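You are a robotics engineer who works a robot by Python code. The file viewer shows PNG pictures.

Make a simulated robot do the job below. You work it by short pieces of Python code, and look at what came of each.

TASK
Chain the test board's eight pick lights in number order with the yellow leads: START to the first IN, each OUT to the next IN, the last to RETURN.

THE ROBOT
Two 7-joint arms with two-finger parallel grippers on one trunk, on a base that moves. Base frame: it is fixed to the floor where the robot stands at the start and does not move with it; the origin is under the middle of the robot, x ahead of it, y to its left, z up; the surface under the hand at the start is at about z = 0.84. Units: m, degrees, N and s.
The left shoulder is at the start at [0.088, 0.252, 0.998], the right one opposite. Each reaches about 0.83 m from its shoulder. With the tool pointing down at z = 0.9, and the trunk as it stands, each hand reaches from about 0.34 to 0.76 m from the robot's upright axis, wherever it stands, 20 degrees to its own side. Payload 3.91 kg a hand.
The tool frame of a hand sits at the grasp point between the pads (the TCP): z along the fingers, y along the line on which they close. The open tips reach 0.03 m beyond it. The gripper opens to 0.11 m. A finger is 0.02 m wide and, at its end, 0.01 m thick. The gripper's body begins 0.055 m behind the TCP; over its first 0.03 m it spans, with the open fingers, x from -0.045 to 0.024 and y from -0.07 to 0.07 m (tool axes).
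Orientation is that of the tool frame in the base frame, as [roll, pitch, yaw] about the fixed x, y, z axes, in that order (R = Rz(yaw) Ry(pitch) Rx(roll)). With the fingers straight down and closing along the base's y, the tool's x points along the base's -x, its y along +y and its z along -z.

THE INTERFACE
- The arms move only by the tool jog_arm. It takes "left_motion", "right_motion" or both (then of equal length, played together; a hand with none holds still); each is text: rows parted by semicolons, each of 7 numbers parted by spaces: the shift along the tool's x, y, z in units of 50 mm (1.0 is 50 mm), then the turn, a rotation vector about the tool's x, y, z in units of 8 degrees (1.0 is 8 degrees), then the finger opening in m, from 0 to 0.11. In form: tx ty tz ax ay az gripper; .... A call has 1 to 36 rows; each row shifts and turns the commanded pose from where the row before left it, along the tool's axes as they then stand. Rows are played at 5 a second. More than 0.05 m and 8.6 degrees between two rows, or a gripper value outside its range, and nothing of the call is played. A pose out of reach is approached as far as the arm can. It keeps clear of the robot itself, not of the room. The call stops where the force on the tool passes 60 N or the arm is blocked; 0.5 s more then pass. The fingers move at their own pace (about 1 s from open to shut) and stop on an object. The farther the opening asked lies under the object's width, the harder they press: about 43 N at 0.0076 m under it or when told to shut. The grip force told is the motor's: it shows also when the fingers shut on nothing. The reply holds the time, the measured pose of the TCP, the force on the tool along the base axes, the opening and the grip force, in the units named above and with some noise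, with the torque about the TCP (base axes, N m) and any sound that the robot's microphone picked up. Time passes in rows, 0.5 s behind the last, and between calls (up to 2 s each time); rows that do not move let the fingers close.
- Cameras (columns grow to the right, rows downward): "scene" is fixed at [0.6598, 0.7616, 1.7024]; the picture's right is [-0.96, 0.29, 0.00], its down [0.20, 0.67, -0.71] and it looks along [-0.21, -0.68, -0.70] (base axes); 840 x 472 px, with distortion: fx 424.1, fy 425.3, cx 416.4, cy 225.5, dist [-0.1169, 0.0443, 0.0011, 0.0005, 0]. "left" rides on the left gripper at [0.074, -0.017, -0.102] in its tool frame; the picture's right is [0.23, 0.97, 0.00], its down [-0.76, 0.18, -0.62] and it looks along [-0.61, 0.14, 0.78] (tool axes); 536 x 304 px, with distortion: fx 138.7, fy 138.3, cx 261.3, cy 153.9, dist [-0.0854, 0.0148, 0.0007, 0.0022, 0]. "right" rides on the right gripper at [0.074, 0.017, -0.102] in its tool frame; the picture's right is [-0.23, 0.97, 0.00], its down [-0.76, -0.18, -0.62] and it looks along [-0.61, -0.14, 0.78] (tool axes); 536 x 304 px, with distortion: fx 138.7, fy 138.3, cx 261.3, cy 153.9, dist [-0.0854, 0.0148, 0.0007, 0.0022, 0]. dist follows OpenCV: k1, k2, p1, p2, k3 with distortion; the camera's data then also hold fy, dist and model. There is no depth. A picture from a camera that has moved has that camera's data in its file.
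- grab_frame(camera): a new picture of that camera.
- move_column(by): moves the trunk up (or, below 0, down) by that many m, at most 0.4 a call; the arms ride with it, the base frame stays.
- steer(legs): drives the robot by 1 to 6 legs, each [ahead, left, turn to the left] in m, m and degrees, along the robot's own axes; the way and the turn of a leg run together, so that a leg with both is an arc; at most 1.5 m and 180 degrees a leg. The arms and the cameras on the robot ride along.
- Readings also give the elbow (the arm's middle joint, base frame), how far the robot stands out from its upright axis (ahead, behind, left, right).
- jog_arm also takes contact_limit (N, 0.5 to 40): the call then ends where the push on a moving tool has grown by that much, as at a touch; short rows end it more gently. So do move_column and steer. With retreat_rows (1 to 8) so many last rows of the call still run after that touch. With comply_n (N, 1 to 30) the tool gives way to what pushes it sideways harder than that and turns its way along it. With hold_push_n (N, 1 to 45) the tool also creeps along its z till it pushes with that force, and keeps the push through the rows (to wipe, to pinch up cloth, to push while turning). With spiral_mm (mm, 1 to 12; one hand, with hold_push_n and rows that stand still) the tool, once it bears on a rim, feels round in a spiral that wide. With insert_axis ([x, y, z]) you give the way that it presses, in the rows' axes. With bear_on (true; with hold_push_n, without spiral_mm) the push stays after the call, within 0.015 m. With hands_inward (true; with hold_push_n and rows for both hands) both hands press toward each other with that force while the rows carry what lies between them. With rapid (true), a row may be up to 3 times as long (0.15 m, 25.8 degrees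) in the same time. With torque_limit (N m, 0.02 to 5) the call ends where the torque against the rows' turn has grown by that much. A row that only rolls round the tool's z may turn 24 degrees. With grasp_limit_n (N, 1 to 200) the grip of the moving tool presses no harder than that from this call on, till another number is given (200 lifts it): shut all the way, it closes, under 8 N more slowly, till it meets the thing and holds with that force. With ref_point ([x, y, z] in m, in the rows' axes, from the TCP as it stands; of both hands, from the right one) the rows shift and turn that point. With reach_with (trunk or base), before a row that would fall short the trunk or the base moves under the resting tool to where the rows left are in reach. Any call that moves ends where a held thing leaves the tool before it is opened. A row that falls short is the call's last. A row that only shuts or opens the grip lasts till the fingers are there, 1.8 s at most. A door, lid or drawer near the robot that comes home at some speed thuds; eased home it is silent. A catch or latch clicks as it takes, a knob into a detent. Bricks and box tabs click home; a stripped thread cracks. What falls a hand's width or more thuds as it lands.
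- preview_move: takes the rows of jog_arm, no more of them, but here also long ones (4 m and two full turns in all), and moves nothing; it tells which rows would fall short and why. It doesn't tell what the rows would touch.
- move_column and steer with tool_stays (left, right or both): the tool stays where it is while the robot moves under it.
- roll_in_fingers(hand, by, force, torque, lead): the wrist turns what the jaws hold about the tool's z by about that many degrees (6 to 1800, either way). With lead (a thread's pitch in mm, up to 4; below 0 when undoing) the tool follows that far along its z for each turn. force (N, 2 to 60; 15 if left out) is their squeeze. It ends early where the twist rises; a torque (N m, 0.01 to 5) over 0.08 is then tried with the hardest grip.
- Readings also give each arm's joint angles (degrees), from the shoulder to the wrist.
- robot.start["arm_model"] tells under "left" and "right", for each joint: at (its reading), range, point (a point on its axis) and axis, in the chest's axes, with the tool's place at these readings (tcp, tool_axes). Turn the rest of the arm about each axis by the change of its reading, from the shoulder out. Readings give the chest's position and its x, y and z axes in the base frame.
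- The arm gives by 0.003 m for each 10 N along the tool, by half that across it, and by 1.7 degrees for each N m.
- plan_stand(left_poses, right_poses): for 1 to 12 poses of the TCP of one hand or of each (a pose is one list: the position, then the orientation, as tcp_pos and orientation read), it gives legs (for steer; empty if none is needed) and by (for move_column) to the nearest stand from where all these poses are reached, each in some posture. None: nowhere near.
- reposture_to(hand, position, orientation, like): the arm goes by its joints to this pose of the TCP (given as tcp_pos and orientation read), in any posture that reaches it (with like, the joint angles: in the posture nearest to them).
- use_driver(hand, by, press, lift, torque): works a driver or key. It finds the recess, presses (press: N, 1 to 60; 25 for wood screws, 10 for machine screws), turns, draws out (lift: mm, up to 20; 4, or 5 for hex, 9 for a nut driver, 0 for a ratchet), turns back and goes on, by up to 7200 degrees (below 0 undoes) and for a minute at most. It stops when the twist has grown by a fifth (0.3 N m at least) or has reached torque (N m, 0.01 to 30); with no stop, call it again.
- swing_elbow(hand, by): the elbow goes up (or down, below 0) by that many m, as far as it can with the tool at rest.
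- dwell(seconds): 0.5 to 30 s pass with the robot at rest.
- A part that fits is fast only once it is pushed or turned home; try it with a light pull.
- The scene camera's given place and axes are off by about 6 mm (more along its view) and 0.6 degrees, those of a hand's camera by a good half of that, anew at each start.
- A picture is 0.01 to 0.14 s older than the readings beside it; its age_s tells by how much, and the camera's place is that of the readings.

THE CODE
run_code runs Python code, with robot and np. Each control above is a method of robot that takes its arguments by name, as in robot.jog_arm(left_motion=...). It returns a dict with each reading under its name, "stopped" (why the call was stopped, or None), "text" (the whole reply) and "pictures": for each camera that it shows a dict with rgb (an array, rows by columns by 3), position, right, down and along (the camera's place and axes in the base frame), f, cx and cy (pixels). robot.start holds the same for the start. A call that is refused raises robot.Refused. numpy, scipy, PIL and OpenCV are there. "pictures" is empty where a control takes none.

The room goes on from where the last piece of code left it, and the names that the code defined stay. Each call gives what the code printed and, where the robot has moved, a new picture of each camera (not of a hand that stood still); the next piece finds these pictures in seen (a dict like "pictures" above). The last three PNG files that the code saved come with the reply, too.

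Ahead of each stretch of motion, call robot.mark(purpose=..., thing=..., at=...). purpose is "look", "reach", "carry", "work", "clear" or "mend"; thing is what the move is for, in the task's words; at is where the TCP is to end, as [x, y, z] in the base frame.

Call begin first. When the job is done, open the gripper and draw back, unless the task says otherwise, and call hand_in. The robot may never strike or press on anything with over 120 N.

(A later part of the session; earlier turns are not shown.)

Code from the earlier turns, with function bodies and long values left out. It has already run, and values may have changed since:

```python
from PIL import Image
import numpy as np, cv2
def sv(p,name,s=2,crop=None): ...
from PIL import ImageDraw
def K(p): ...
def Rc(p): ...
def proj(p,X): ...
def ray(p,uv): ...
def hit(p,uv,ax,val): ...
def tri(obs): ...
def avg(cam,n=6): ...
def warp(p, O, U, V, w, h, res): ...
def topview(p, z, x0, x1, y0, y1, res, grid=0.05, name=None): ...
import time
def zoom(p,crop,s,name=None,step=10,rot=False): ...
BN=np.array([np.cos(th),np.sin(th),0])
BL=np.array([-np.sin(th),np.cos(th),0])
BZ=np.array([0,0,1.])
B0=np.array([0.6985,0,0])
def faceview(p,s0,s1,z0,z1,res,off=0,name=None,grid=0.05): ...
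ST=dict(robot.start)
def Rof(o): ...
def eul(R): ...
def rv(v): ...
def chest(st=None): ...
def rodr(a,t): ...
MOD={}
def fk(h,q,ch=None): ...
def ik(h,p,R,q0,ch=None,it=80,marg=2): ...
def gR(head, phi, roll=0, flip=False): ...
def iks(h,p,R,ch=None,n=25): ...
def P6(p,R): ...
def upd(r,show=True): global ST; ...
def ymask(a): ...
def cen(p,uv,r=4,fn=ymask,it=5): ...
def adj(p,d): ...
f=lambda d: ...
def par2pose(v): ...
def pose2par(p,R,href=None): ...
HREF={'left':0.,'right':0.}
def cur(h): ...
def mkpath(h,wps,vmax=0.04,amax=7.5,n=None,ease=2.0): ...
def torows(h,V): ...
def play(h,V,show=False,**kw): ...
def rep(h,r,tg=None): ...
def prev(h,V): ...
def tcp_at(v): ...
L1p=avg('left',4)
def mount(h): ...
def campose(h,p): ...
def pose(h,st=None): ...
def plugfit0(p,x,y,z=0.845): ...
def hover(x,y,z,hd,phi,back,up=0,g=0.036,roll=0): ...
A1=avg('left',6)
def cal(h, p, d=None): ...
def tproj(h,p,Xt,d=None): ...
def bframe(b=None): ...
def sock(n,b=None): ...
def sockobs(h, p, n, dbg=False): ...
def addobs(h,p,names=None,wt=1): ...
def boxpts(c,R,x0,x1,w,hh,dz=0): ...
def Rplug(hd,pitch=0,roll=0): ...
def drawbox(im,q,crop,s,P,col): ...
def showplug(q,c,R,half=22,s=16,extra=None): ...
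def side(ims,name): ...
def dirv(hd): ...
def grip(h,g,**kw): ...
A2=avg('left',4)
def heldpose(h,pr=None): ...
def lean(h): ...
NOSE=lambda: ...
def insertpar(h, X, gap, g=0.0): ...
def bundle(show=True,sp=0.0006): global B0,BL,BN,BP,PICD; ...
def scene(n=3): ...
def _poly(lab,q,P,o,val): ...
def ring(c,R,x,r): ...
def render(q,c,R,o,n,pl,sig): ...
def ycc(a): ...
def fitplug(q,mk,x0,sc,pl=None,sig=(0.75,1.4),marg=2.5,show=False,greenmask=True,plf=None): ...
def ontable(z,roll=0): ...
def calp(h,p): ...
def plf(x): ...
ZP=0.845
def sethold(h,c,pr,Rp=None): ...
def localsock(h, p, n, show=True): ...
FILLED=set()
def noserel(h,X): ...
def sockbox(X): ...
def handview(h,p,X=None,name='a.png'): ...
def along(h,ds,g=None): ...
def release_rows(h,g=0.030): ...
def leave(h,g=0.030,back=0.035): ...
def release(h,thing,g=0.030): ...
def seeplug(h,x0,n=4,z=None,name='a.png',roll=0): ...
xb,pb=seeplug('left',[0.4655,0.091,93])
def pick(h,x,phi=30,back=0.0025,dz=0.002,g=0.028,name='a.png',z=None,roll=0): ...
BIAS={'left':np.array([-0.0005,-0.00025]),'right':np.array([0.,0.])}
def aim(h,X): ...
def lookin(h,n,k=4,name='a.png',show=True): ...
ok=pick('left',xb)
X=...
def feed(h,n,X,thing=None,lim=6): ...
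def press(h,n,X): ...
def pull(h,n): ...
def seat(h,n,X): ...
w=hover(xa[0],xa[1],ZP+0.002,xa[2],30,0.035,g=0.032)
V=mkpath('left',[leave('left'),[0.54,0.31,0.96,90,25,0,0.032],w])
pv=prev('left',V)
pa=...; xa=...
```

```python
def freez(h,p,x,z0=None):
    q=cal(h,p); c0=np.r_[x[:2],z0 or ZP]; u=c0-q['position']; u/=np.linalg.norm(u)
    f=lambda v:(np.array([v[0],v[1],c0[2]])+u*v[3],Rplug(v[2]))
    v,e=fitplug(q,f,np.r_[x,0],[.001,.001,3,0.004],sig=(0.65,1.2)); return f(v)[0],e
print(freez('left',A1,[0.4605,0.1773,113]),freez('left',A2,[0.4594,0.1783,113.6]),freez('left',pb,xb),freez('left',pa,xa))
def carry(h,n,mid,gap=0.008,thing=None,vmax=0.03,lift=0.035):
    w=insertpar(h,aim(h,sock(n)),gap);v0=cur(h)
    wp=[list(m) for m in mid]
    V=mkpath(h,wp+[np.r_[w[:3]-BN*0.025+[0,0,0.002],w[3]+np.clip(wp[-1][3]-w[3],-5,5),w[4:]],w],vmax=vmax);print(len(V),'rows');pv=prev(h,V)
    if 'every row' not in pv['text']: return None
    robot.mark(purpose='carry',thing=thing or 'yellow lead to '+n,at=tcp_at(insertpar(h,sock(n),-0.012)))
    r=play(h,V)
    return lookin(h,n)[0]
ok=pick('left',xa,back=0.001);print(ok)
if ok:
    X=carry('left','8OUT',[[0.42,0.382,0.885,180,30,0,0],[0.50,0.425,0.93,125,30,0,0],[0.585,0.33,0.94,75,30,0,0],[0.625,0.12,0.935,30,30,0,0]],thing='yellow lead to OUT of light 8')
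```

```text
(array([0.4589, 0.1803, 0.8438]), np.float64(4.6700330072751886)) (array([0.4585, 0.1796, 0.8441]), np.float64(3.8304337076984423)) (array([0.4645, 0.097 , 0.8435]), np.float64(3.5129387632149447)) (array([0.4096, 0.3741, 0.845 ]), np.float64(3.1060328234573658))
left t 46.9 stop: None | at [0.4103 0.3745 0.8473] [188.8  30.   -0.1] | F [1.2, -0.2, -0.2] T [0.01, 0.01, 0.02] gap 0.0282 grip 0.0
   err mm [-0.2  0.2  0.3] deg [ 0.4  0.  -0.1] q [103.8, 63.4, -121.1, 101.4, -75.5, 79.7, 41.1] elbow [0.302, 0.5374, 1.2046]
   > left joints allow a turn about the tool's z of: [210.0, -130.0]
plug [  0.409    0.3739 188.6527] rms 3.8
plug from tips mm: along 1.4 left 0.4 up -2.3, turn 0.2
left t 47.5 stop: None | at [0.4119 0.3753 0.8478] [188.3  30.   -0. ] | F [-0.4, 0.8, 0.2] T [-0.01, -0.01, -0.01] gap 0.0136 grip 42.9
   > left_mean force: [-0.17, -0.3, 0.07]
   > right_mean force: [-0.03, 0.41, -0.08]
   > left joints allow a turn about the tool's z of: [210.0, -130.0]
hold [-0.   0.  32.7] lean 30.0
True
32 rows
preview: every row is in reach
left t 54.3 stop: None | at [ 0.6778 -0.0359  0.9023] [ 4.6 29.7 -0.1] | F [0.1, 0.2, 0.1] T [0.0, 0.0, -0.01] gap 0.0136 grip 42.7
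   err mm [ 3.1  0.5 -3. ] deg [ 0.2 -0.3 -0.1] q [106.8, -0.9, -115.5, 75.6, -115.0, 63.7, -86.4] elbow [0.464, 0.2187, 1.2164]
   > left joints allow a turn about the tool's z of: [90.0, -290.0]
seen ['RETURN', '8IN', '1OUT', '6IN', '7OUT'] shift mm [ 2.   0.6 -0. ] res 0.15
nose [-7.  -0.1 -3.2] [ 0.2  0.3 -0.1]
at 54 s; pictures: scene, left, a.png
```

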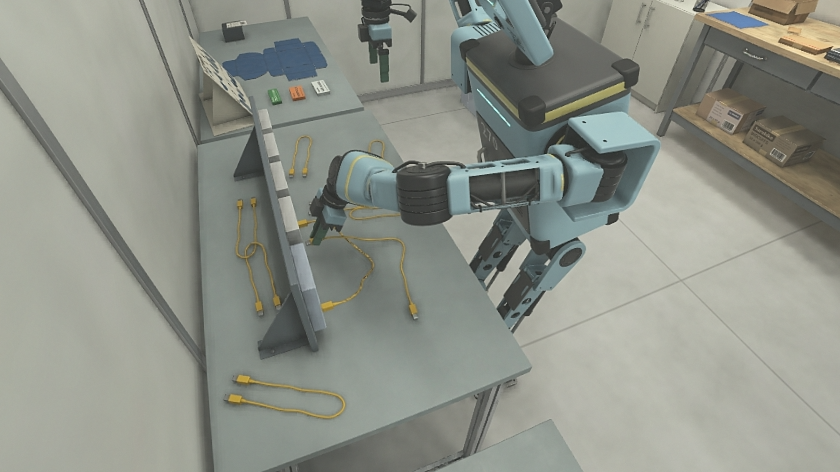

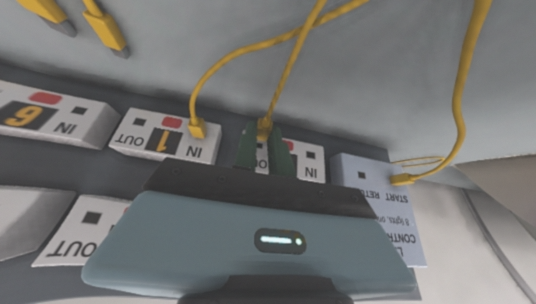

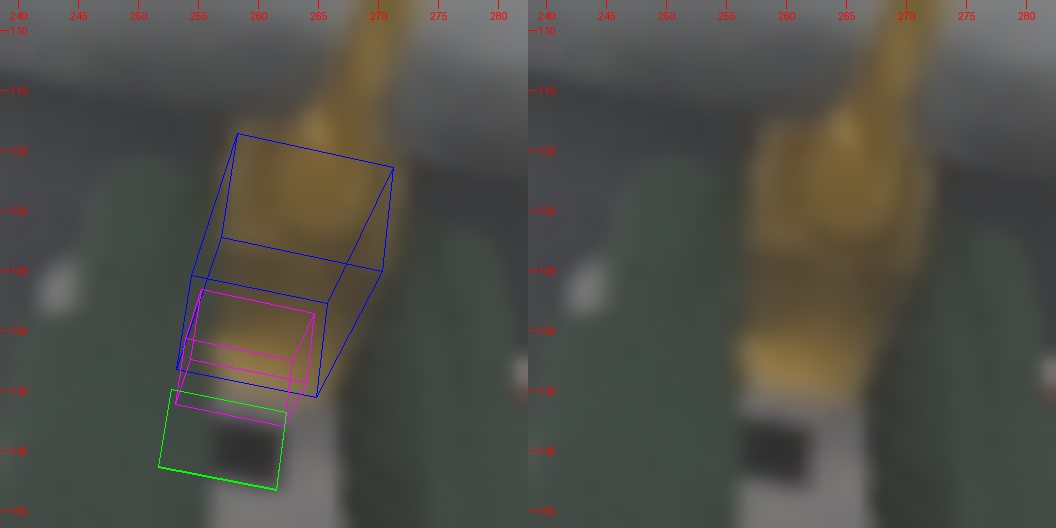

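```python
ok=seat('left','8OUT',X);print(ok)
S6=scene(5);topview(S6,0.845,0.28,0.98,-0.3,0.48,0.0007,name='b.png')
```

```text
left t 55.7 stop: None | at [ 0.6863 -0.0351  0.9053] [ 4.7 29.5 -0. ] | F [-2.5, 0.2, -2.4] T [0.03, 0.1, 0.03] gap 0.0136 grip 42.6
   err mm [-3.5 -0.3  0. ] deg [ 0.3 -0.5 -0. ] q [106.7, -1.2, -115.1, 73.1, -113.8, 63.1, -88.8] elbow [0.4644, 0.2179, 1.2161]
   > left joints allow a turn about the tool's z of: [90.0, -290.0]
nose [ 2.5 -0.3 -0.1] [ 0.3  0.5 -0. ]
left t 57.3 stop: None | at [ 0.696  -0.0352  0.9068] [ 4.6 29.1  0. ] | F [-14.5, 3.1, -0.3] T [0.06, 0.41, 0.06] gap 0.0136 grip 43.1
   err mm [-6.7 -1.3  1.4] deg [-0.1 -0.5  0.1] q [106.0, -1.9, -114.7, 69.4, -112.2, 62.5, -92.2] elbow [0.4644, 0.2111, 1.2133]
   > left joints allow a turn about the tool's z of: [80.0, -290.0]
   > heard: snap
nose [12.3 -0.2 -0.4] [0.2 1.  0. ]
left t 58.1 stop: None | at [ 0.6965 -0.034   0.9064] [ 4.6 30.1 -0.2] | F [2.3, 0.4, -1.3] T [0.0, -0.01, 0.02] gap 0.0136 grip 43.1
   err mm [10.7  1.9 -0.4] deg [ 0.   1.  -0.2] q [106.3, -1.6, -115.1, 71.1, -113.9, 62.4, -90.1] elbow [0.4617, 0.2144, 1.2158]
   > left joints allow a turn about the tool's z of: [80.0, -290.0]
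nose [12.3 -0.2 -0.2] [ 0.2 -0.1 -0.2]
pull 2.3 N, depth 12.3 -> 12.3
True
at 58 s; pictures: scene, left, a.png, b.png
```

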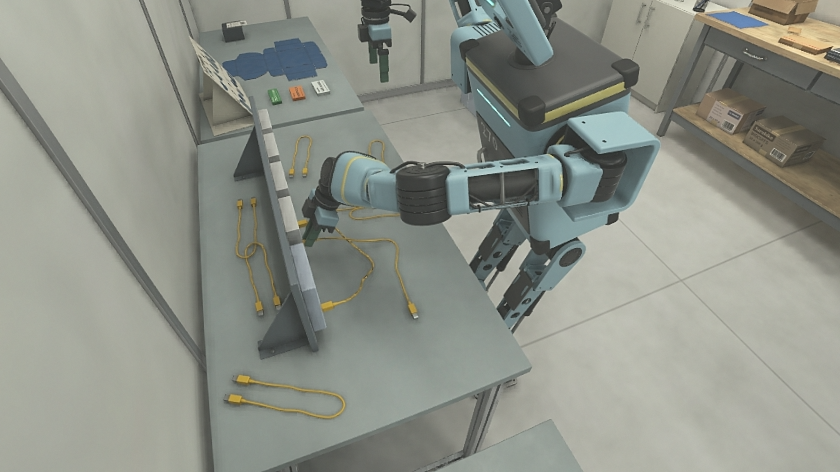

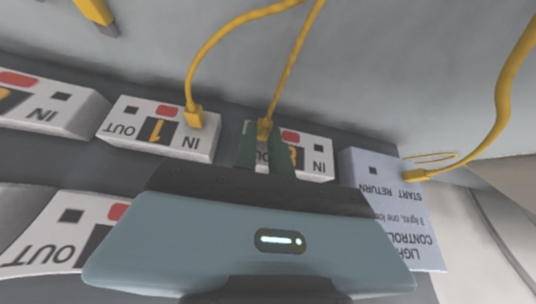

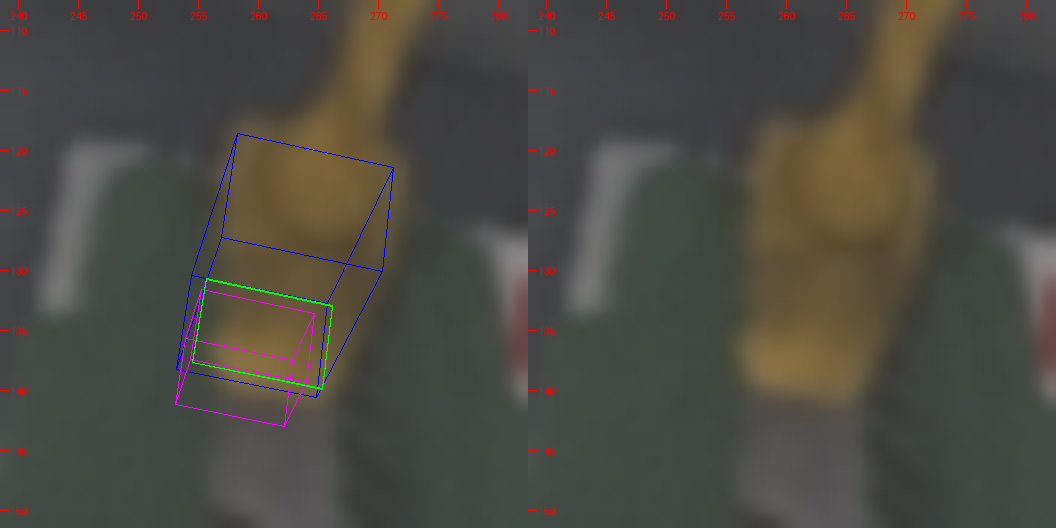

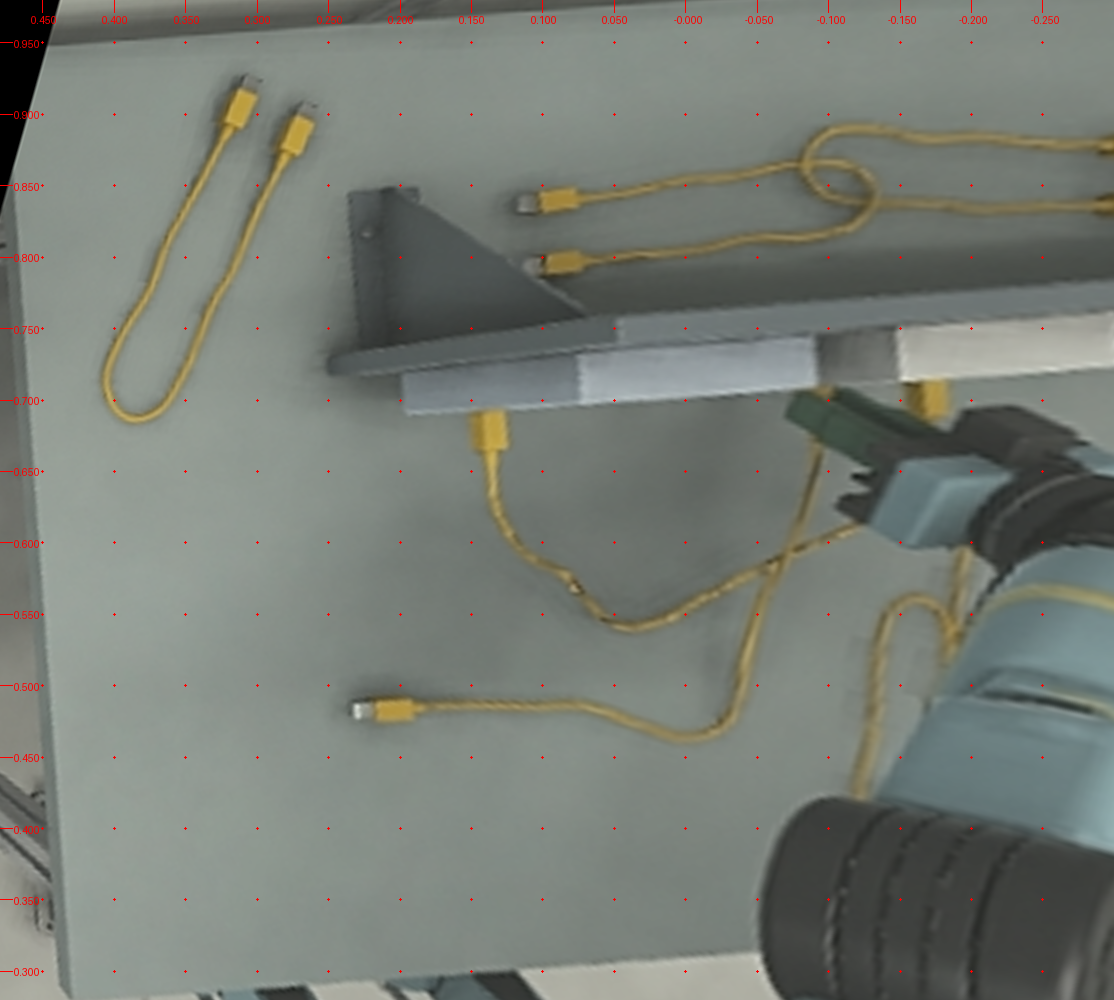

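```python
def sideview(q,y,x0,x1,z0,z1,res,grid=0.05):
    w=int((x1-x0)/res);h=int((z1-z0)/res)
    im=Image.fromarray(warp(q,[x1,y,z1],[-1,0,0],[0,0,-1],w,h,res)); d=ImageDraw.Draw(im)
    for z in np.arange(np.ceil(z0/grid)*grid,z1,grid):
        j=(z1-z)/res; d.text((2,j-5),'%.2f'%z,fill=(255,0,0))
        for x in np.arange(np.ceil(x0/grid)*grid,x1,grid):
            i=(x1-x)/res; d.ellipse([i-1,j-1,i+1,j+1],fill=(255,0,0))
    for x in np.arange(np.ceil(x0/grid)*grid,x1,grid): d.text(((x1-x)/res-10,2),'%.2f'%x,fill=(255,0,0))
    return im
side([sideview(q,0.15,-0.1,0.42,0.4,1.2,0.001) for q in (S6,cal('left',pb),cal('left',A1))],'a.png')
side([zoom(S6,(450,170,610,390),4.5,step=20),zoom(pb,(370,50,536,270),4.5,step=20)],'b.png')
```

```text
at 58 s; pictures: a.png, b.png
```

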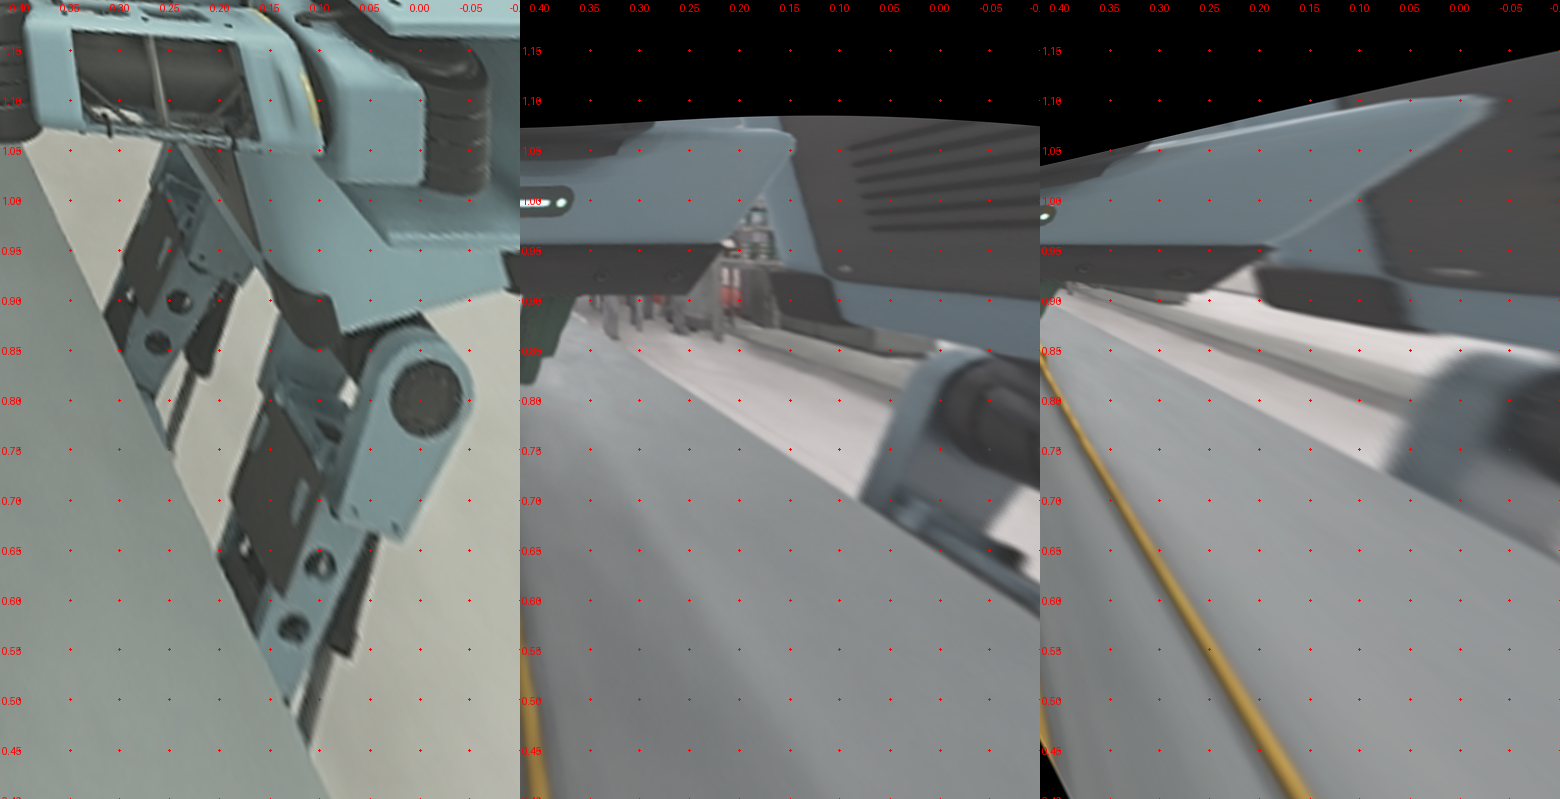

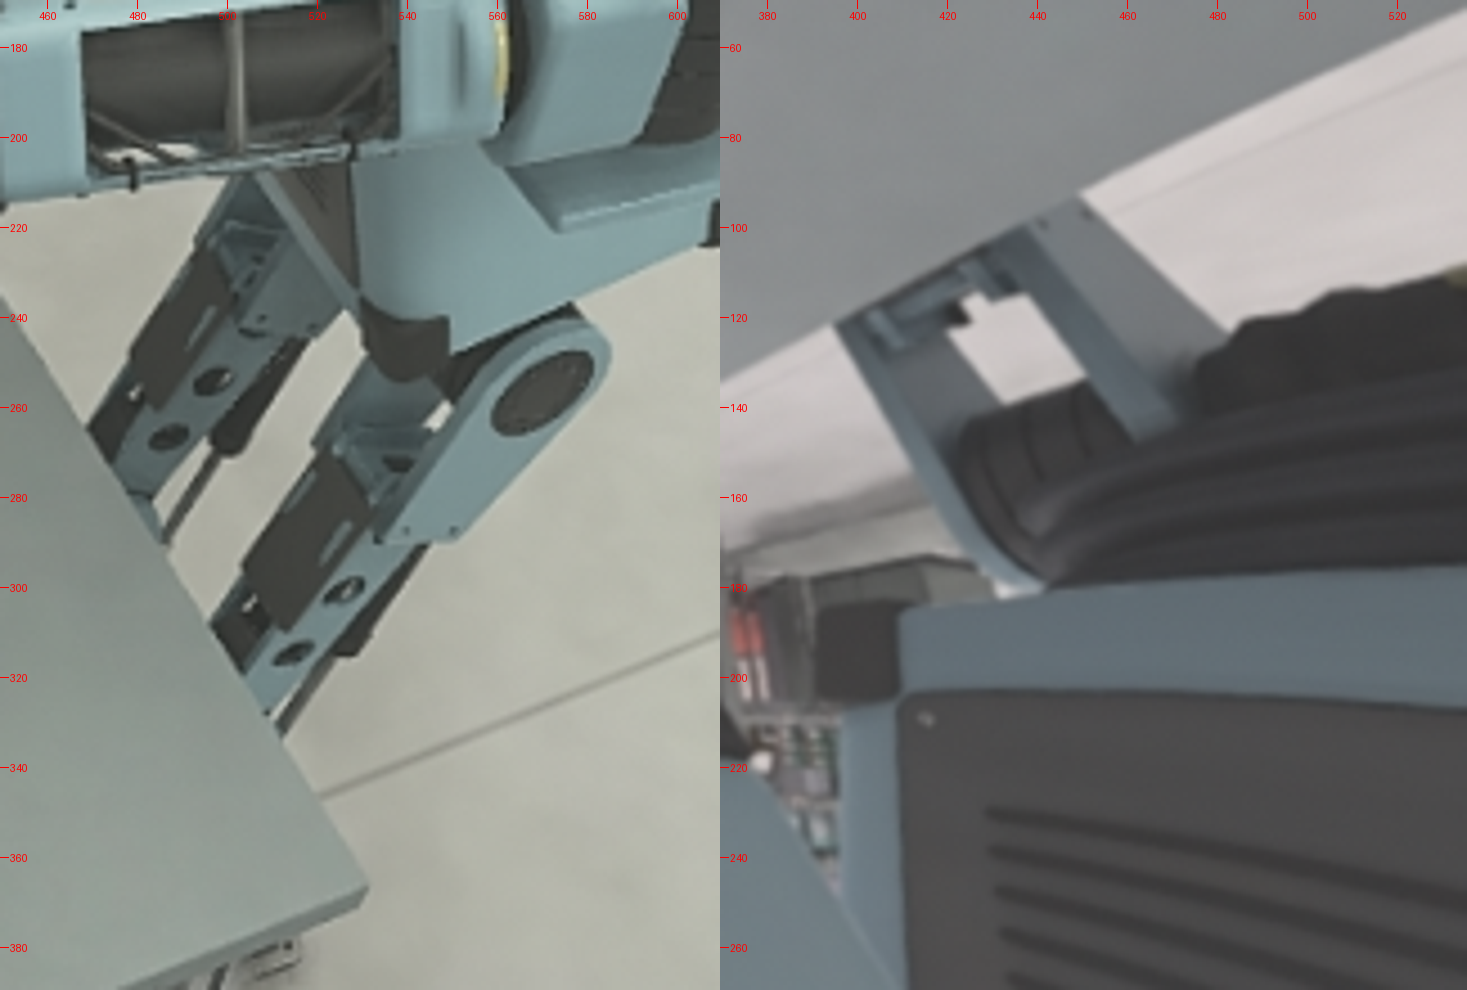

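```python
def chest_at(bx,by,bth,col):
    px=np.interp(col,[0,0.22,0.257],[0.074,0.012,0.003]); pz=1.0107+col*0.985; pit=np.radians(np.interp(col,[0,0.22,0.257],[35.8,16.0,12.7]))
    Rz=rv([0,0,np.radians(bth)]); return np.array([bx,by,0])+Rz@[px,0,pz],Rz@rv([0,pit,0])
def tob(P):
    P=np.asarray(P)-B0; return np.stack([P@BN,P@BL,P[...,2]],-1)
def sdbox(P,lo,hi):
    d=np.maximum(np.array(lo)-P,P-np.array(hi)); return np.linalg.norm(np.maximum(d,0),axis=-1)+np.minimum(d.max(-1),0)
def envd(P,table=True):
    Q=tob(P)
    d=[sdbox(Q,[0.034,-0.52,0.8],[0.05,0.235,1.082]),sdbox(Q,[0,-0.51,0.88],[0.04,0.225,1.047]),0.285-Q[...,0]]
    for s in (0.195,-0.465):
        t=(Q[...,0]-0.05)*0.86+(Q[...,2]-1.04)*0.51
        d.append(np.maximum(sdbox(Q,[0.05,s-0.006,0.8],[0.17,s+0.006,1.04]),t))
    if table: d.append(sdbox(Q,[-0.395,-0.75,0.7],[0.3,0.47,0.84]))
    return np.min(d,0)
def handspheres(h,p,R):
    sg=1 if h=='left' else -1
    L=[([x,y,z],0.012) for x in (-0.012,0.012) for y in (-0.06,-0.03,0,0.03,0.06) for z in (-0.065,-0.095)]+[([-0.033,y,z],0.012) for y in (-0.02,0.02) for z in (-0.067,-0.095)]+[([0,0,z],0.04) for z in (-0.115,-0.15)]+[([0.08,-0.019*sg,-0.112],0.026)]
    return np.array([p+R@np.array(a) for a,b in L]),np.array([b for a,b in L])
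def armspheres(h,q,ch=None):
    p,R,pts,axs=fk(h,q,ch); S,E,W=pts[1],pts[3],pts[5]; u=(pts[4]-W)/np.linalg.norm(pts[4]-W)
    C=[S+(E-S)*t for t in (0.35,0.55,0.75)]+[E+axs[3]*0.02,E-axs[3]*0.02]+[W+u*s for s in (0.22,0.17,0.125,0.095)]+[W+axs[5]*0.015,W-axs[5]*0.015]
    r=[0.058]*3+[0.065]*2+[0.055,0.055,0.072,0.072]+[0.045]*2
    Ch,rh=handspheres(h,p,R); return np.r_[np.array(C),Ch],np.r_[r,rh]
def clear(h,q,ch=None):
    C,r=armspheres(h,q,ch); d=envd(C)-r; return d.min(),int(d.argmin())
def nullfam(h,p,R,ch,q0=None,n=10):
    return iks(h,p,R,ch,n)
def bestgrasp(h,T,ch,heads,leans,rolls=(0,),n=6):
    out=[]
    for hd in heads:
        for ph in leans:
            for ro in rolls:
                p,R=par2pose(np.r_[T,hd,ph,ro]); m=MOD[h]
                if np.linalg.norm(p-R[:,2]*0.19-(ch[0]+ch[1]@m['pt'][1]))>0.638: continue
                q0=np.array([120,10,-110,50,-80,70,-100+hd]) if h=='left' else np.array([120,10,-110,50,-80,70,-100-hd])
                q,e=ik(h,p,R,q0,ch)
                if e>1e-3: continue
                best=(clear(h,q,ch),q)
                for sg in (1,-1):
                    qq=q.copy()
                    for k in range(12):
                        pp,RR,pts,axs=fk(h,qq,ch); J=np.r_[np.cross(axs,pp-pts).T,axs.T]; nv=np.linalg.svd(J)[2][-1]
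                        if k==0: nv0=nv*sg
                        nv=nv*np.sign(nv@nv0); nv0=nv
                        qq,e=ik(h,p,R,qq+nv*12,ch,it=10)
                        if e>1e-3: break
                        c=clear(h,qq,ch)
                        if c[0]>best[0][0]: best=(c,qq)
                out.append((round(best[0][0],3),best[0][1],hd,ph,ro,np.round(best[1]).astype(int).tolist()))
    return sorted(out,reverse=True)[:3]
t0=time.time()
for b in [(0.25,-0.30,0,0.257),(0.25,-0.30,0,0.2),(0.22,-0.30,-30,0.257),(0.22,-0.30,-45,0.257),(0.21,-0.1,-45,0.257)]:
    ch=chest_at(*b); print(b,np.round(ch[0]+ch[1]@MOD['left']['pt'][1],3))
    print('  apex',bestgrasp('left',[0.865,-0.1,0.845],ch,[0],[0,-10,-20,-30]))
    print('  L8 plug',bestgrasp('left',[0.84,0.087,0.845],ch,[95],[-20,0,20],[0,-10,-20]))
print(time.time()-t0)
```

```text
(0.25, -0.3, 0, 0.257) [ 0.273 -0.048  1.259]
  apex [(np.float64(-0.026), 8, 0, 0, 0, [99, 6, -145, 37, -43, 57, -161])]
  L8 plug [(np.float64(-0.028), 8, 95, 0, -10, [107, 32, -145, 62, -60, 38, -68]), (np.float64(-0.03), 8, 95, 0, 0, [102, 26, -145, 45, -45, 54, -81]), (np.float64(-0.031), 8, 95, -20, -20, [91, 50, -114, 64, -59, 35, -92])]
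(0.25, -0.3, 0, 0.2) [ 0.287 -0.048  1.202]
  apex [(np.float64(-0.021), 8, 0, 0, 0, [116, 10, -145, 55, -46, 55, -154]), (np.float64(-0.026), 7, 0, -10, 0, [107, 3, -145, 29, -37, 75, -166])]
  L8 plug [(np.float64(-0.031), 8, 95, 0, 0, [118, 32, -145, 59, -51, 55, -74]), (np.float64(-0.032), 8, 95, -20, -20, [111, 54, -125, 76, -59, 34, -85]), (np.float64(-0.033), 8, 95, 0, -10, [122, 38, -145, 73, -66, 42, -61])]
(0.22, -0.3, -30, 0.257) [ 0.365 -0.093  1.259]
  apex [(np.float64(0.019), 7, 0, -10, 0, [108, 49, -145, 65, -52, 56, -153]), (np.float64(0.008), 9, 0, -20, 0, [101, 42, -145, 47, -39, 71, -164]), (np.float64(-0.005), 37, 0, 0, 0, [107, 59, -135, 78, -77, 51, -136])]
  L8 plug [(np.float64(-0.021), 8, 95, 20, 0, [112, 69, -145, 78, -92, 60, -43]), (np.float64(-0.022), 8, 95, 0, 0, [116, 78, -145, 75, -74, 50, -65]), (np.float64(-0.034), 8, 95, 0, -10, [120, 86, -145, 86, -93, 44, -52])]
(0.22, -0.3, -45, 0.257) [ 0.414 -0.138  1.259]
  apex [(np.float64(0.021), 37, 0, -10, 0, [115, 80, -143, 80, -71, 58, -144]), (np.float64(0.006), 9, 0, -20, 0, [109, 71, -145, 67, -53, 66, -156]), (np.float64(-0.005), 37, 0, 0, 0, [107, 87, -130, 91, -90, 55, -131])]
  L8 plug [(np.float64(0.002), 8, 95, 0, 0, [18, 103, -68, 83, -53, 34, -76]), (np.float64(-0.006), 8, 95, 0, -10, [18, 107, -73, 92, -65, 17, -63]), (np.float64(-0.011), 8, 95, 20, 0, [18, 99, -58, 88, -94, 53, -40])]
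(0.21, -0.1, -45, 0.257) [0.404 0.062 1.259]
  apex [(np.float64(0.021), 37, 0, -10, 0, [98, 56, -121, 69, -70, 63, -128]), (np.float64(0.004), 9, 0, -20, 0, [103, 44, -145, 54, -37, 66, -148]), (np.float64(-0.005), 37, 0, 0, 0, [79, 62, -91, 81, -98, 67, -115])]
  L8 plug [(np.float64(0.001), 8, 95, 20, 0, [115, 72, -145, 91, -95, 65, -19]), (np.float64(-0.008), 8, 95, 0, 0, [121, 87, -145, 95, -92, 54, -32]), (np.float64(-0.012), 8, 95, -20, 0, [10, 96, -44, 92, -57, 31, -65])]
3.11869478225708
at 58 s; pictures: none, as the robot has not moved
```

```python
def pathclear(h,V,ch=None,q0=None,show=True):
    q=np.array(ST[h+'_joint angles'] if q0 is None else q0,float); out=[]
    for v in V:
        q,e=ik(h,*par2pose(v),q,ch,marg=1); c=clear(h,q,ch); out.append((c[0],c[1],e))
    out=np.array(out); i=out[:,0].argmin()
    if show: print('least clearance %.3f (part %d, row %d of %d), worst ik %.4f'%(out[i,0],out[i,1],i,len(V),out[:,2].max()),np.round(q))
    return out,q
x7,e=fitplug(S6,ontable(ZP),[0.886,0.272,-25],[.001,.001,3],greenmask=False);print(x7,e)
w=hover(x7[0],x7[1],ZP+0.002,x7[2],30,0.035,g=0.032)
w0=w.copy();w0[0]-=0.09
V=mkpath('left',[leave('left'),[0.60,0.14,0.99,-5,30,0,0.032],[0.66,0.335,0.96,-20,30,0,0.032],w0]);print(len(V));pv=prev('left',V)
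o,q=pathclear('left',V);print(np.round(o[:,0],3))
cp,cR=chest()
for dx in (0,0.03,0.06,0.09): print(clear('left',q,(cp+[dx,0,0],cR)))
o,q=pathclear('left',[hover(x7[0],x7[1],ZP+0.002,x7[2],30,b) for b in (0.035,0.02,0)],(cp+[0.09,0,0],cR),q)
```

```text
[  0.8841   0.2751 -23.8588] 4.598751979066019
18
preview: left hand would fall short: row 18 (row 18: joint 7 at its end (1 is at the shoulder); short by 0.008 m and 0.0 degrees; another posture of the arm reaches the last pose; with reach_with the robot looks for a place from which the rows are in reach)
least clearance -0.008 (part 11, row 17 of 18), worst ik 0.0048 [ 100.   38. -110.   67.  -90.   37. -171.]
[ 0.023  0.039  0.062  0.08   0.093  0.102  0.107  0.103  0.094  0.092  0.089  0.096  0.094  0.07   0.047  0.026  0.001 -0.008]
(np.float64(-0.00792222165065128), 11)
(np.float64(-0.004209907348252929), 12)
(np.float64(0.005953267778155722), 22)
(np.float64(0.018463776317789653), 11)
least clearance 0.007 (part 11, row 2 of 3), worst ik 0.0124 [  97.   33. -111.   60.  -90.   34. -171.]
at 58 s; pictures: scene
```

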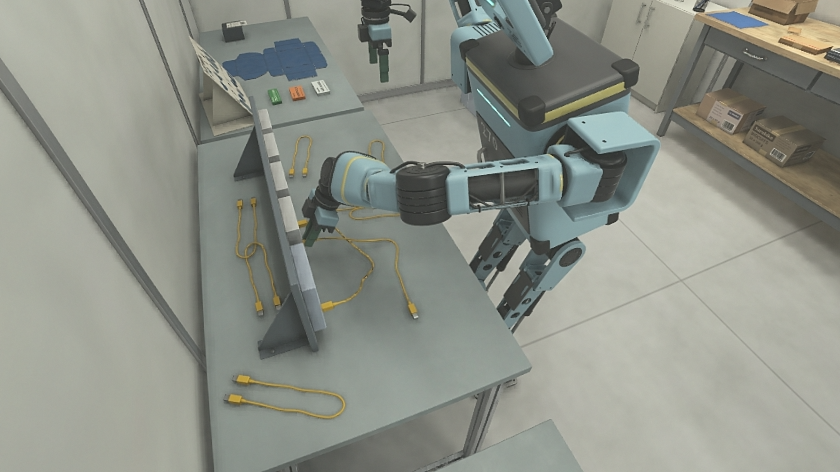

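```python
r=release('left','yellow lead in OUT of light 8')
w=[0.687,0.389,0.875,68,0,0,0.030]
V=mkpath('left',[leave('left'),[0.61,0.15,0.985,25,20,0,0.03],[0.66,0.35,0.95,58,5,0,0.03],w]);print(len(V));pv=prev('left',V)
o,q=pathclear('left',V)
if 'every row' in pv['text']:
    robot.mark(purpose='reach',thing='far yellow lead, for light 7 to light 8',at=tcp_at([0.687,0.389,0.841,68,0,0]))
    r=play('left',V)
    p=avg('left',4);topview(cal('left',p),0.842,0.64,0.76,0.32,0.44,0.00016,grid=0.01,name='a.png')
```

```text
left t 58.8 stop: None | at [ 0.6962 -0.0369  0.9068] [ 4.6 30.1 -0.2] | F [0.4, 0.2, 1.0] T [0.0, 0.0, 0.01] gap 0.0297 grip 0.1
   err mm [-2.2 -3.   0.4] deg [ 0. -0. -0.] q [106.3, -1.7, -115.0, 71.0, -113.8, 62.5, -90.1] elbow [0.4609, 0.2143, 1.2163]
   > left joints allow a turn about the tool's z of: [80.0, -290.0]
16
preview: every row is in reach
least clearance 0.018 (part 21, row 10 of 16), worst ik 0.0001 [ 103.   40. -111.   59.  -80.   69.  -95.]
left t 62.4 stop: None | at [0.6886 0.3901 0.8765] [67.9  0.1  0.3] | F [-1.4, -0.1, 0.6] T [-0.03, 0.01, -0.01] gap 0.0297 grip 0.1
   err mm [1.6 1.1 1.5] deg [-0.1  0.1  0.3] q [103.2, 40.4, -110.8, 59.0, -80.0, 70.0, -94.8] elbow [0.4026, 0.445, 1.1998]
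   > left joints allow a turn about the tool's z of: [70.0, -270.0]
at 62 s; pictures: scene, left, a.png
```

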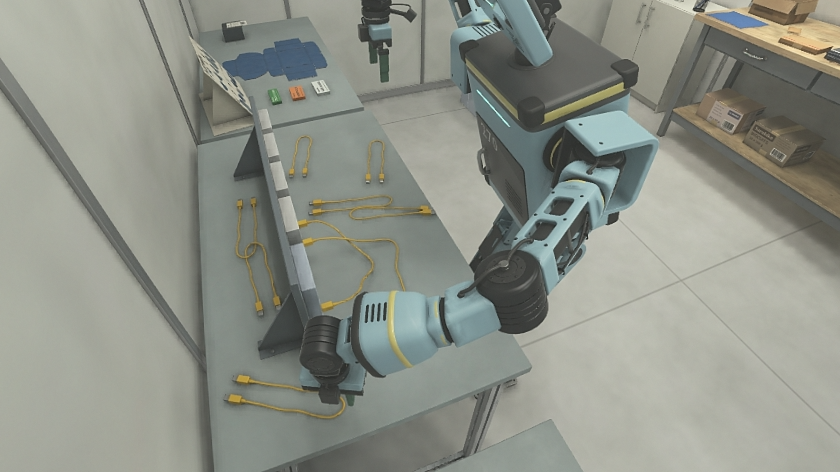

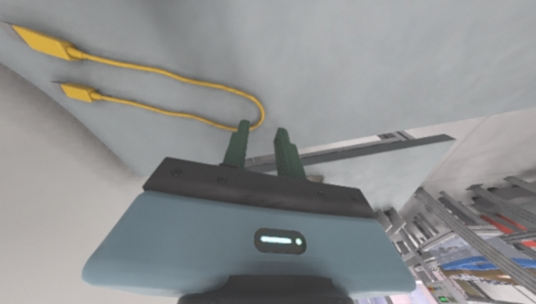

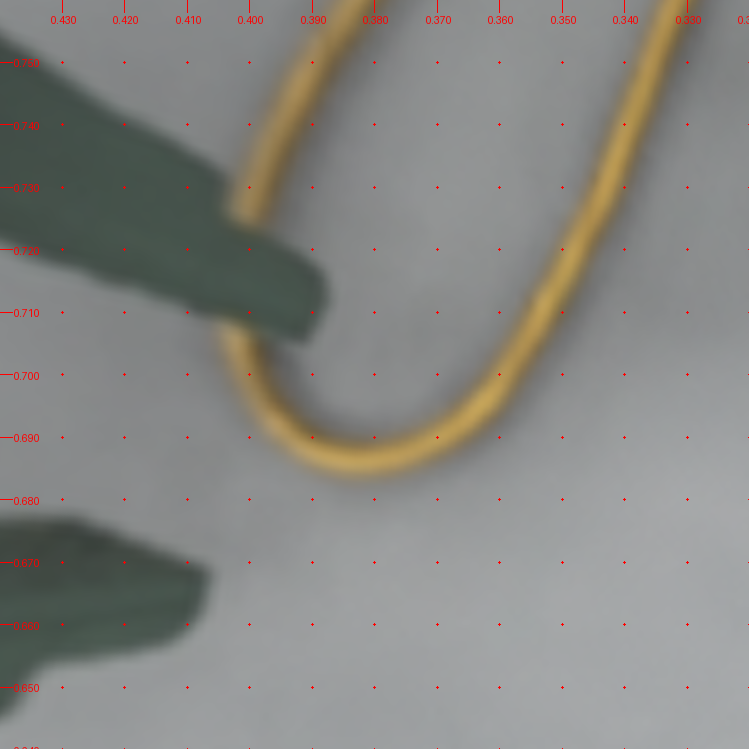

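```python
V=mkpath('left',[[0.6875,0.387,0.8405,69,0,0,0.026]],vmax=0.012,ease=1)
r=play('left',V,contact_limit=3)
r=grip('left',0.0015)
p=avg('left',3);zoom(p,(220,90,310,160),9,'a.png')
```

```text
left t 64.5 stop: None | at [0.6876 0.3894 0.841 ] [69.1  0.2 -0.2] | F [-0.6, -0.4, -1.2] T [-0.01, 0.01, 0.0] gap 0.0261 grip 0.1
   err mm [0.1 2.4 0.5] deg [ 0.1  0.2 -0.2] q [99.1, 38.9, -110.5, 56.1, -80.4, 66.4, -94.7] elbow [0.4053, 0.442, 1.1795]
   > left joints allow a turn about the tool's z of: [70.0, -270.0]
left t 65.3 stop: None | at [0.6877 0.3894 0.8408] [69.1  0.2 -0.2] | F [0.7, -0.5, 0.0] T [-0.04, 0.0, -0.02] gap 0.003 grip 42.7
   > left_mean force: [-0.26, 0.02, 0.21]
   > right_mean force: [0.2, -0.44, -0.03]
   > left joints allow a turn about the tool's z of: [70.0, -270.0]
at 65 s; pictures: scene, left, a.png
```

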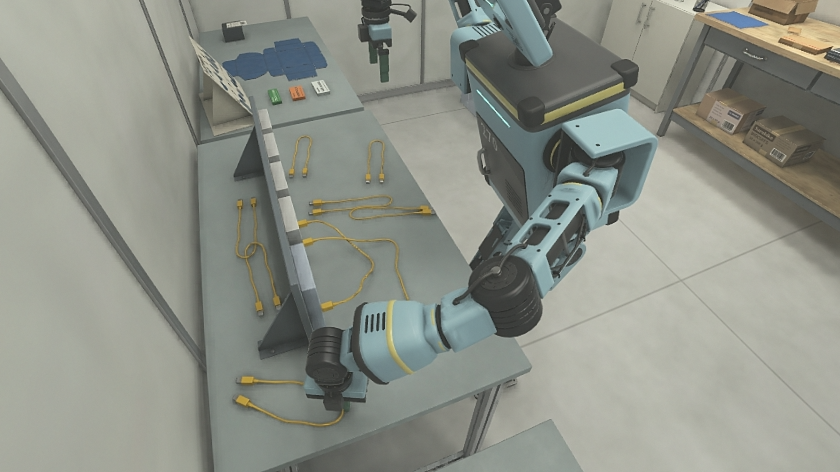

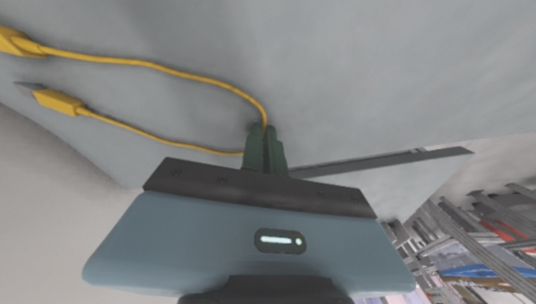

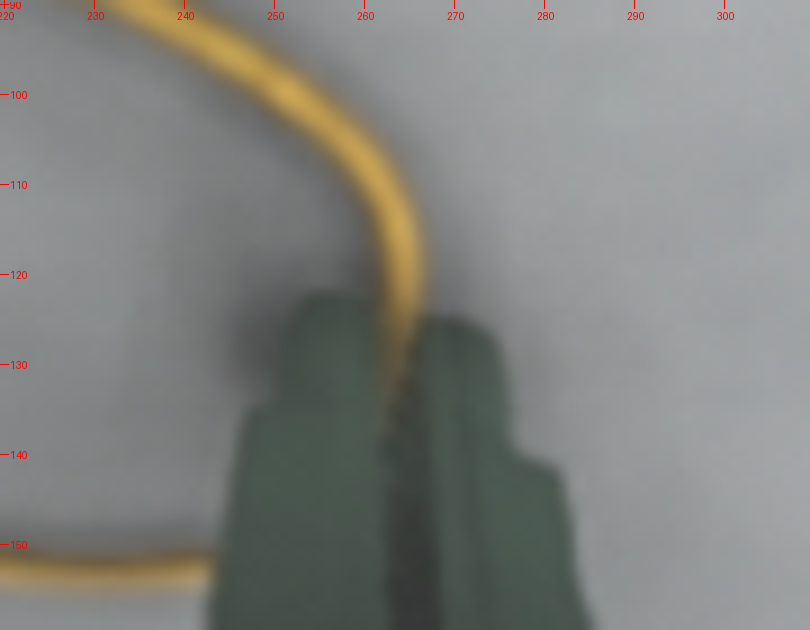

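```python
V=mkpath('left',[[0.66,0.39,0.852,72,0,0,0.0015],[0.53,0.365,0.853,86,0,0,0.0015],[0.40,0.345,0.850,95,0,0,0.0015],[0.385,0.343,0.8425,96,0,0,0.0015]],vmax=0.028);print(len(V));pv=prev('left',V)
if 'every row' in pv['text']:
    robot.mark(purpose='carry',thing='far yellow lead, drawn nearer',at=tcp_at(V[-1]))
    r=play('left',V)
    p=avg('left',4);topview(cal('left',p),0.845,0.35,0.75,0.2,0.48,0.0004,name='a.png')
```

```text
14
preview: every row is in reach
left t 68.5 stop: None | at [0.3855 0.343  0.8416] [95.8 -0.2 -0.1] | F [-0.5, -0.1, -0.2] T [-0.02, 0.01, -0.01] gap 0.003 grip 43.1
   err mm [ 0.5  0.  -0.9] deg [-0.2 -0.2 -0.1] q [105.9, 77.3, -124.9, 133.1, -115.7, 65.0, -22.7] elbow [0.2302, 0.5718, 1.2051]
   > left joints allow a turn about the tool's z of: [150.0, -190.0]
at 69 s; pictures: scene, left, a.png
```

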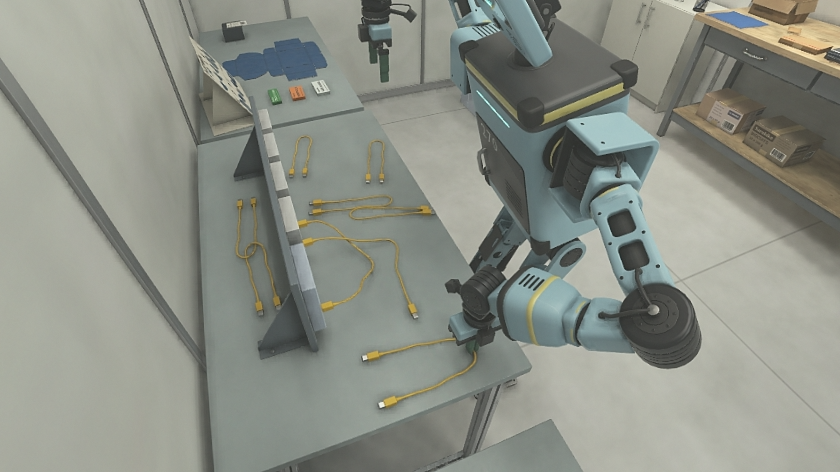

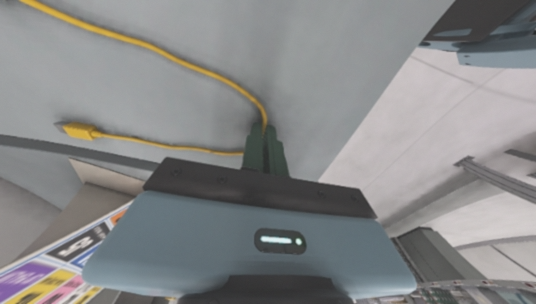

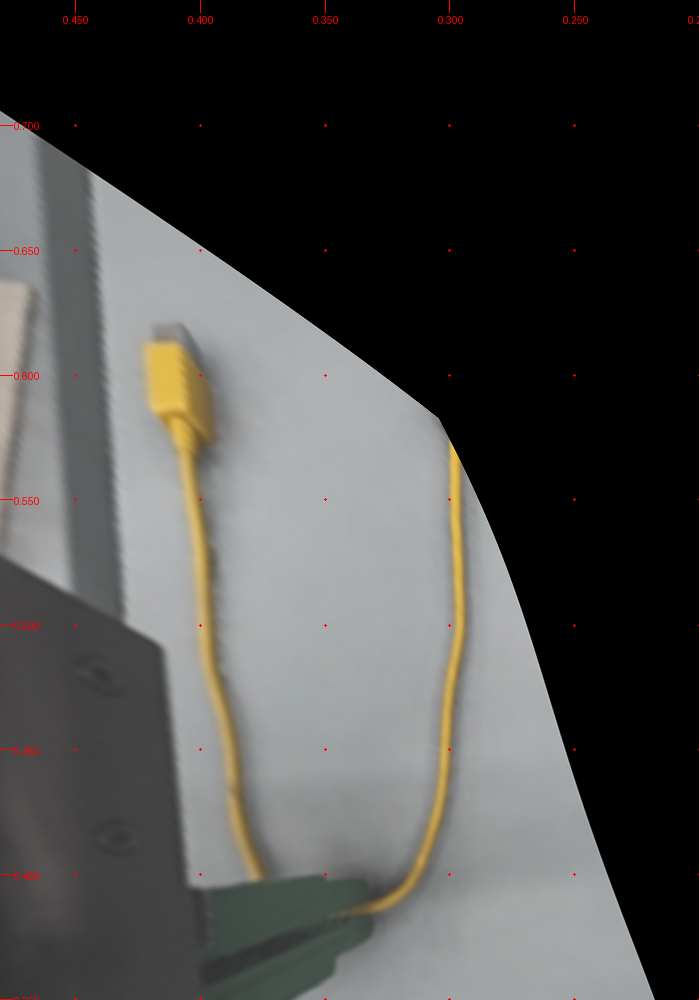

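```python
robot.mark(purpose='clear',thing='far yellow lead',at=tcp_at(np.r_[cur('left')[:3]+[0,0,0.04],cur('left')[3:]]))
r=grip('left',0.026)
S7=scene(4)
def sceneplug(S,x0):
    c=hit(S,cen(S,proj(S,[x0[0],x0[1],ZP]),7),2,ZP+0.001)
    x,e=fitplug(S,ontable(ZP),[c[0],c[1],x0[2]],[.001,.001,3],greenmask=False,sig=(0.65,1.2)); print('scene plug',x,round(e,1)); return x
x7=sceneplug(S7,[0.612,0.30,3]); sceneplug(S7,[0.595,0.408,10])
v0=cur('left')
w=hover(x7[0],x7[1],ZP+0.002,x7[2],30,0.035,g=0.032)
V=mkpath('left',[[v0[0]+0.002,v0[1],0.875,93,1,0,0.028],[0.49,0.32,0.915,48,16,0,0.032],w]);print(len(V));pv=prev('left',V)
o,q=pathclear('left',V)
if 'every row' in pv['text']:
    robot.mark(purpose='reach',thing='yellow lead for light 7 to light 8',at=tcp_at([x7[0],x7[1],0.847,x7[2],30,0]))
    r=play('left',V)
    x7,p=seeplug('left',x7)
```

```text
left t 70.0 stop: None | at [0.3856 0.3431 0.8415] [95.7 -0.2 -0.1] | F [1.0, 0.5, -0.2] T [-0.02, 0.01, 0.01] gap 0.026 grip 0.1
   > left_mean force: [-0.09, 0.04, -0.32]
   > right_mean force: [0.02, 0.1, 0.24]
   > left joints allow a turn about the tool's z of: [150.0, -190.0]
scene plug [0.6048 0.2991 0.4253] 6.8
scene plug [0.5966 0.4107 4.9134] 6.1
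16
preview: every row is in reach
least clearance 0.094 (part 29, row 0 of 16), worst ik 0.0002 [ 112.   58. -127.  118. -138.   52.  -97.]
left t 73.9 stop: None | at [0.5865 0.2996 0.8791] [ 0.6 30.1  0.1] | F [-0.6, -0.5, 0.1] T [-0.02, 0.02, 0.0] gap 0.0312 grip 0.1
   err mm [-0.7  0.7  1.8] deg [0.1 0.1 0.1] q [110.6, 58.5, -124.9, 118.8, -138.1, 52.9, -97.6] elbow [0.3276, 0.522, 1.22]
   > left joints allow a turn about the tool's z of: [90.0, -340.0]
plug [ 0.6072  0.2979 -1.6472] rms 3.4
at 74 s; pictures: scene, left, a.png
```

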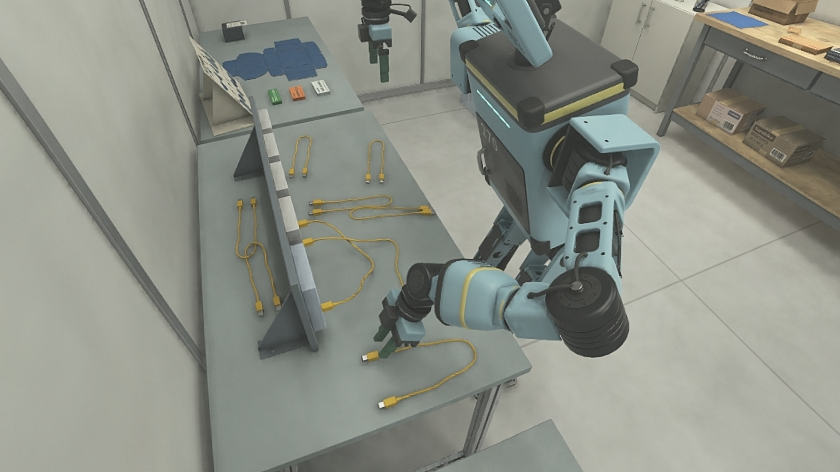

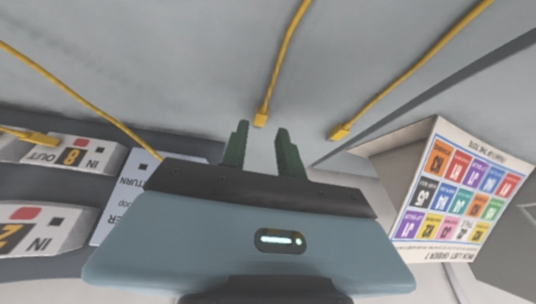

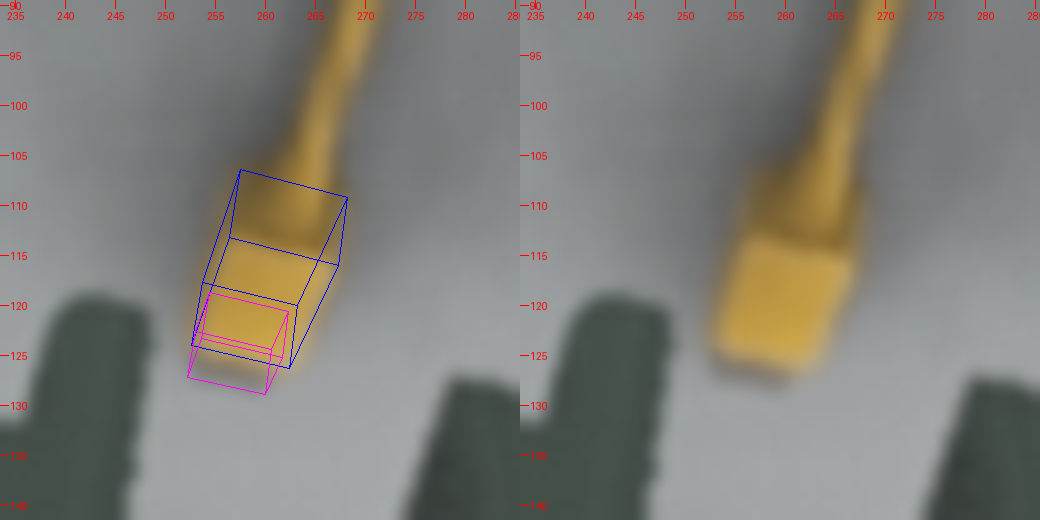

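```python
ok=pick('left',x7);print(ok)
if ok:
    X=carry('left','8IN',[[0.605,0.295,0.90,0,30,0,0],[0.61,0.24,1.0,2,30,0,0],[0.615,0.10,0.995,4,30,0,0],[0.628,0.045,0.935,4.4,30,0,0]],thing='yellow lead to IN of light 8')
```

```text
left t 75.9 stop: None | at [0.6044 0.2973 0.8454] [-1.7 29.8  0.1] | F [-0.1, 0.3, -0.7] T [0.01, -0.01, 0.01] gap 0.0293 grip 0.1
   err mm [-0.3 -0.7 -1.6] deg [-0.1 -0.2  0.1] q [105.1, 55.4, -123.4, 111.7, -139.6, 48.1, -99.8] elbow [0.343, 0.511, 1.2009]
   > left joints allow a turn about the tool's z of: [90.0, -340.0]
plug [ 0.6059  0.2973 -0.906 ] rms 4.5
plug from tips mm: along 1.4 left 0.0 up -0.4, turn 0.7
left t 76.4 stop: None | at [0.6043 0.2973 0.8454] [-1.7 29.8  0.1] | F [0.0, 0.4, 0.1] T [-0.01, 0.0, 0.01] gap 0.0137 grip 43.3
   > left_mean force: [0.03, 0.21, 0.4]
   > right_mean force: [0.01, -0.32, 0.19]
   > left joints allow a turn about the tool's z of: [90.0, -340.0]
hold [-1.   0.  31.1] lean 29.8
True
18 rows
preview: every row is in reach
left t 80.4 stop: None | at [0.6692 0.0386 0.905 ] [ 4.3 29.9 -0.2] | F [0.4, 0.3, -0.3] T [0.0, -0.03, -0.02] gap 0.0137 grip 42.7
   err mm [ 0.3 -0.7  1.6] deg [-0.1  0.1 -0.2] q [107.4, 13.1, -113.0, 89.9, -121.5, 65.7, -86.0] elbow [0.4651, 0.2986, 1.2124]
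   > left joints allow a turn about the tool's z of: [100.0, -290.0]
seen ['RETURN', '1OUT', '7IN'] shift mm [0.7 0.4 0.7] res 0.02
nose [-8.5 -1.2  0.9] [-0.1 -0.1 -0.2]
at 81 s; pictures: scene, left, a.png
```

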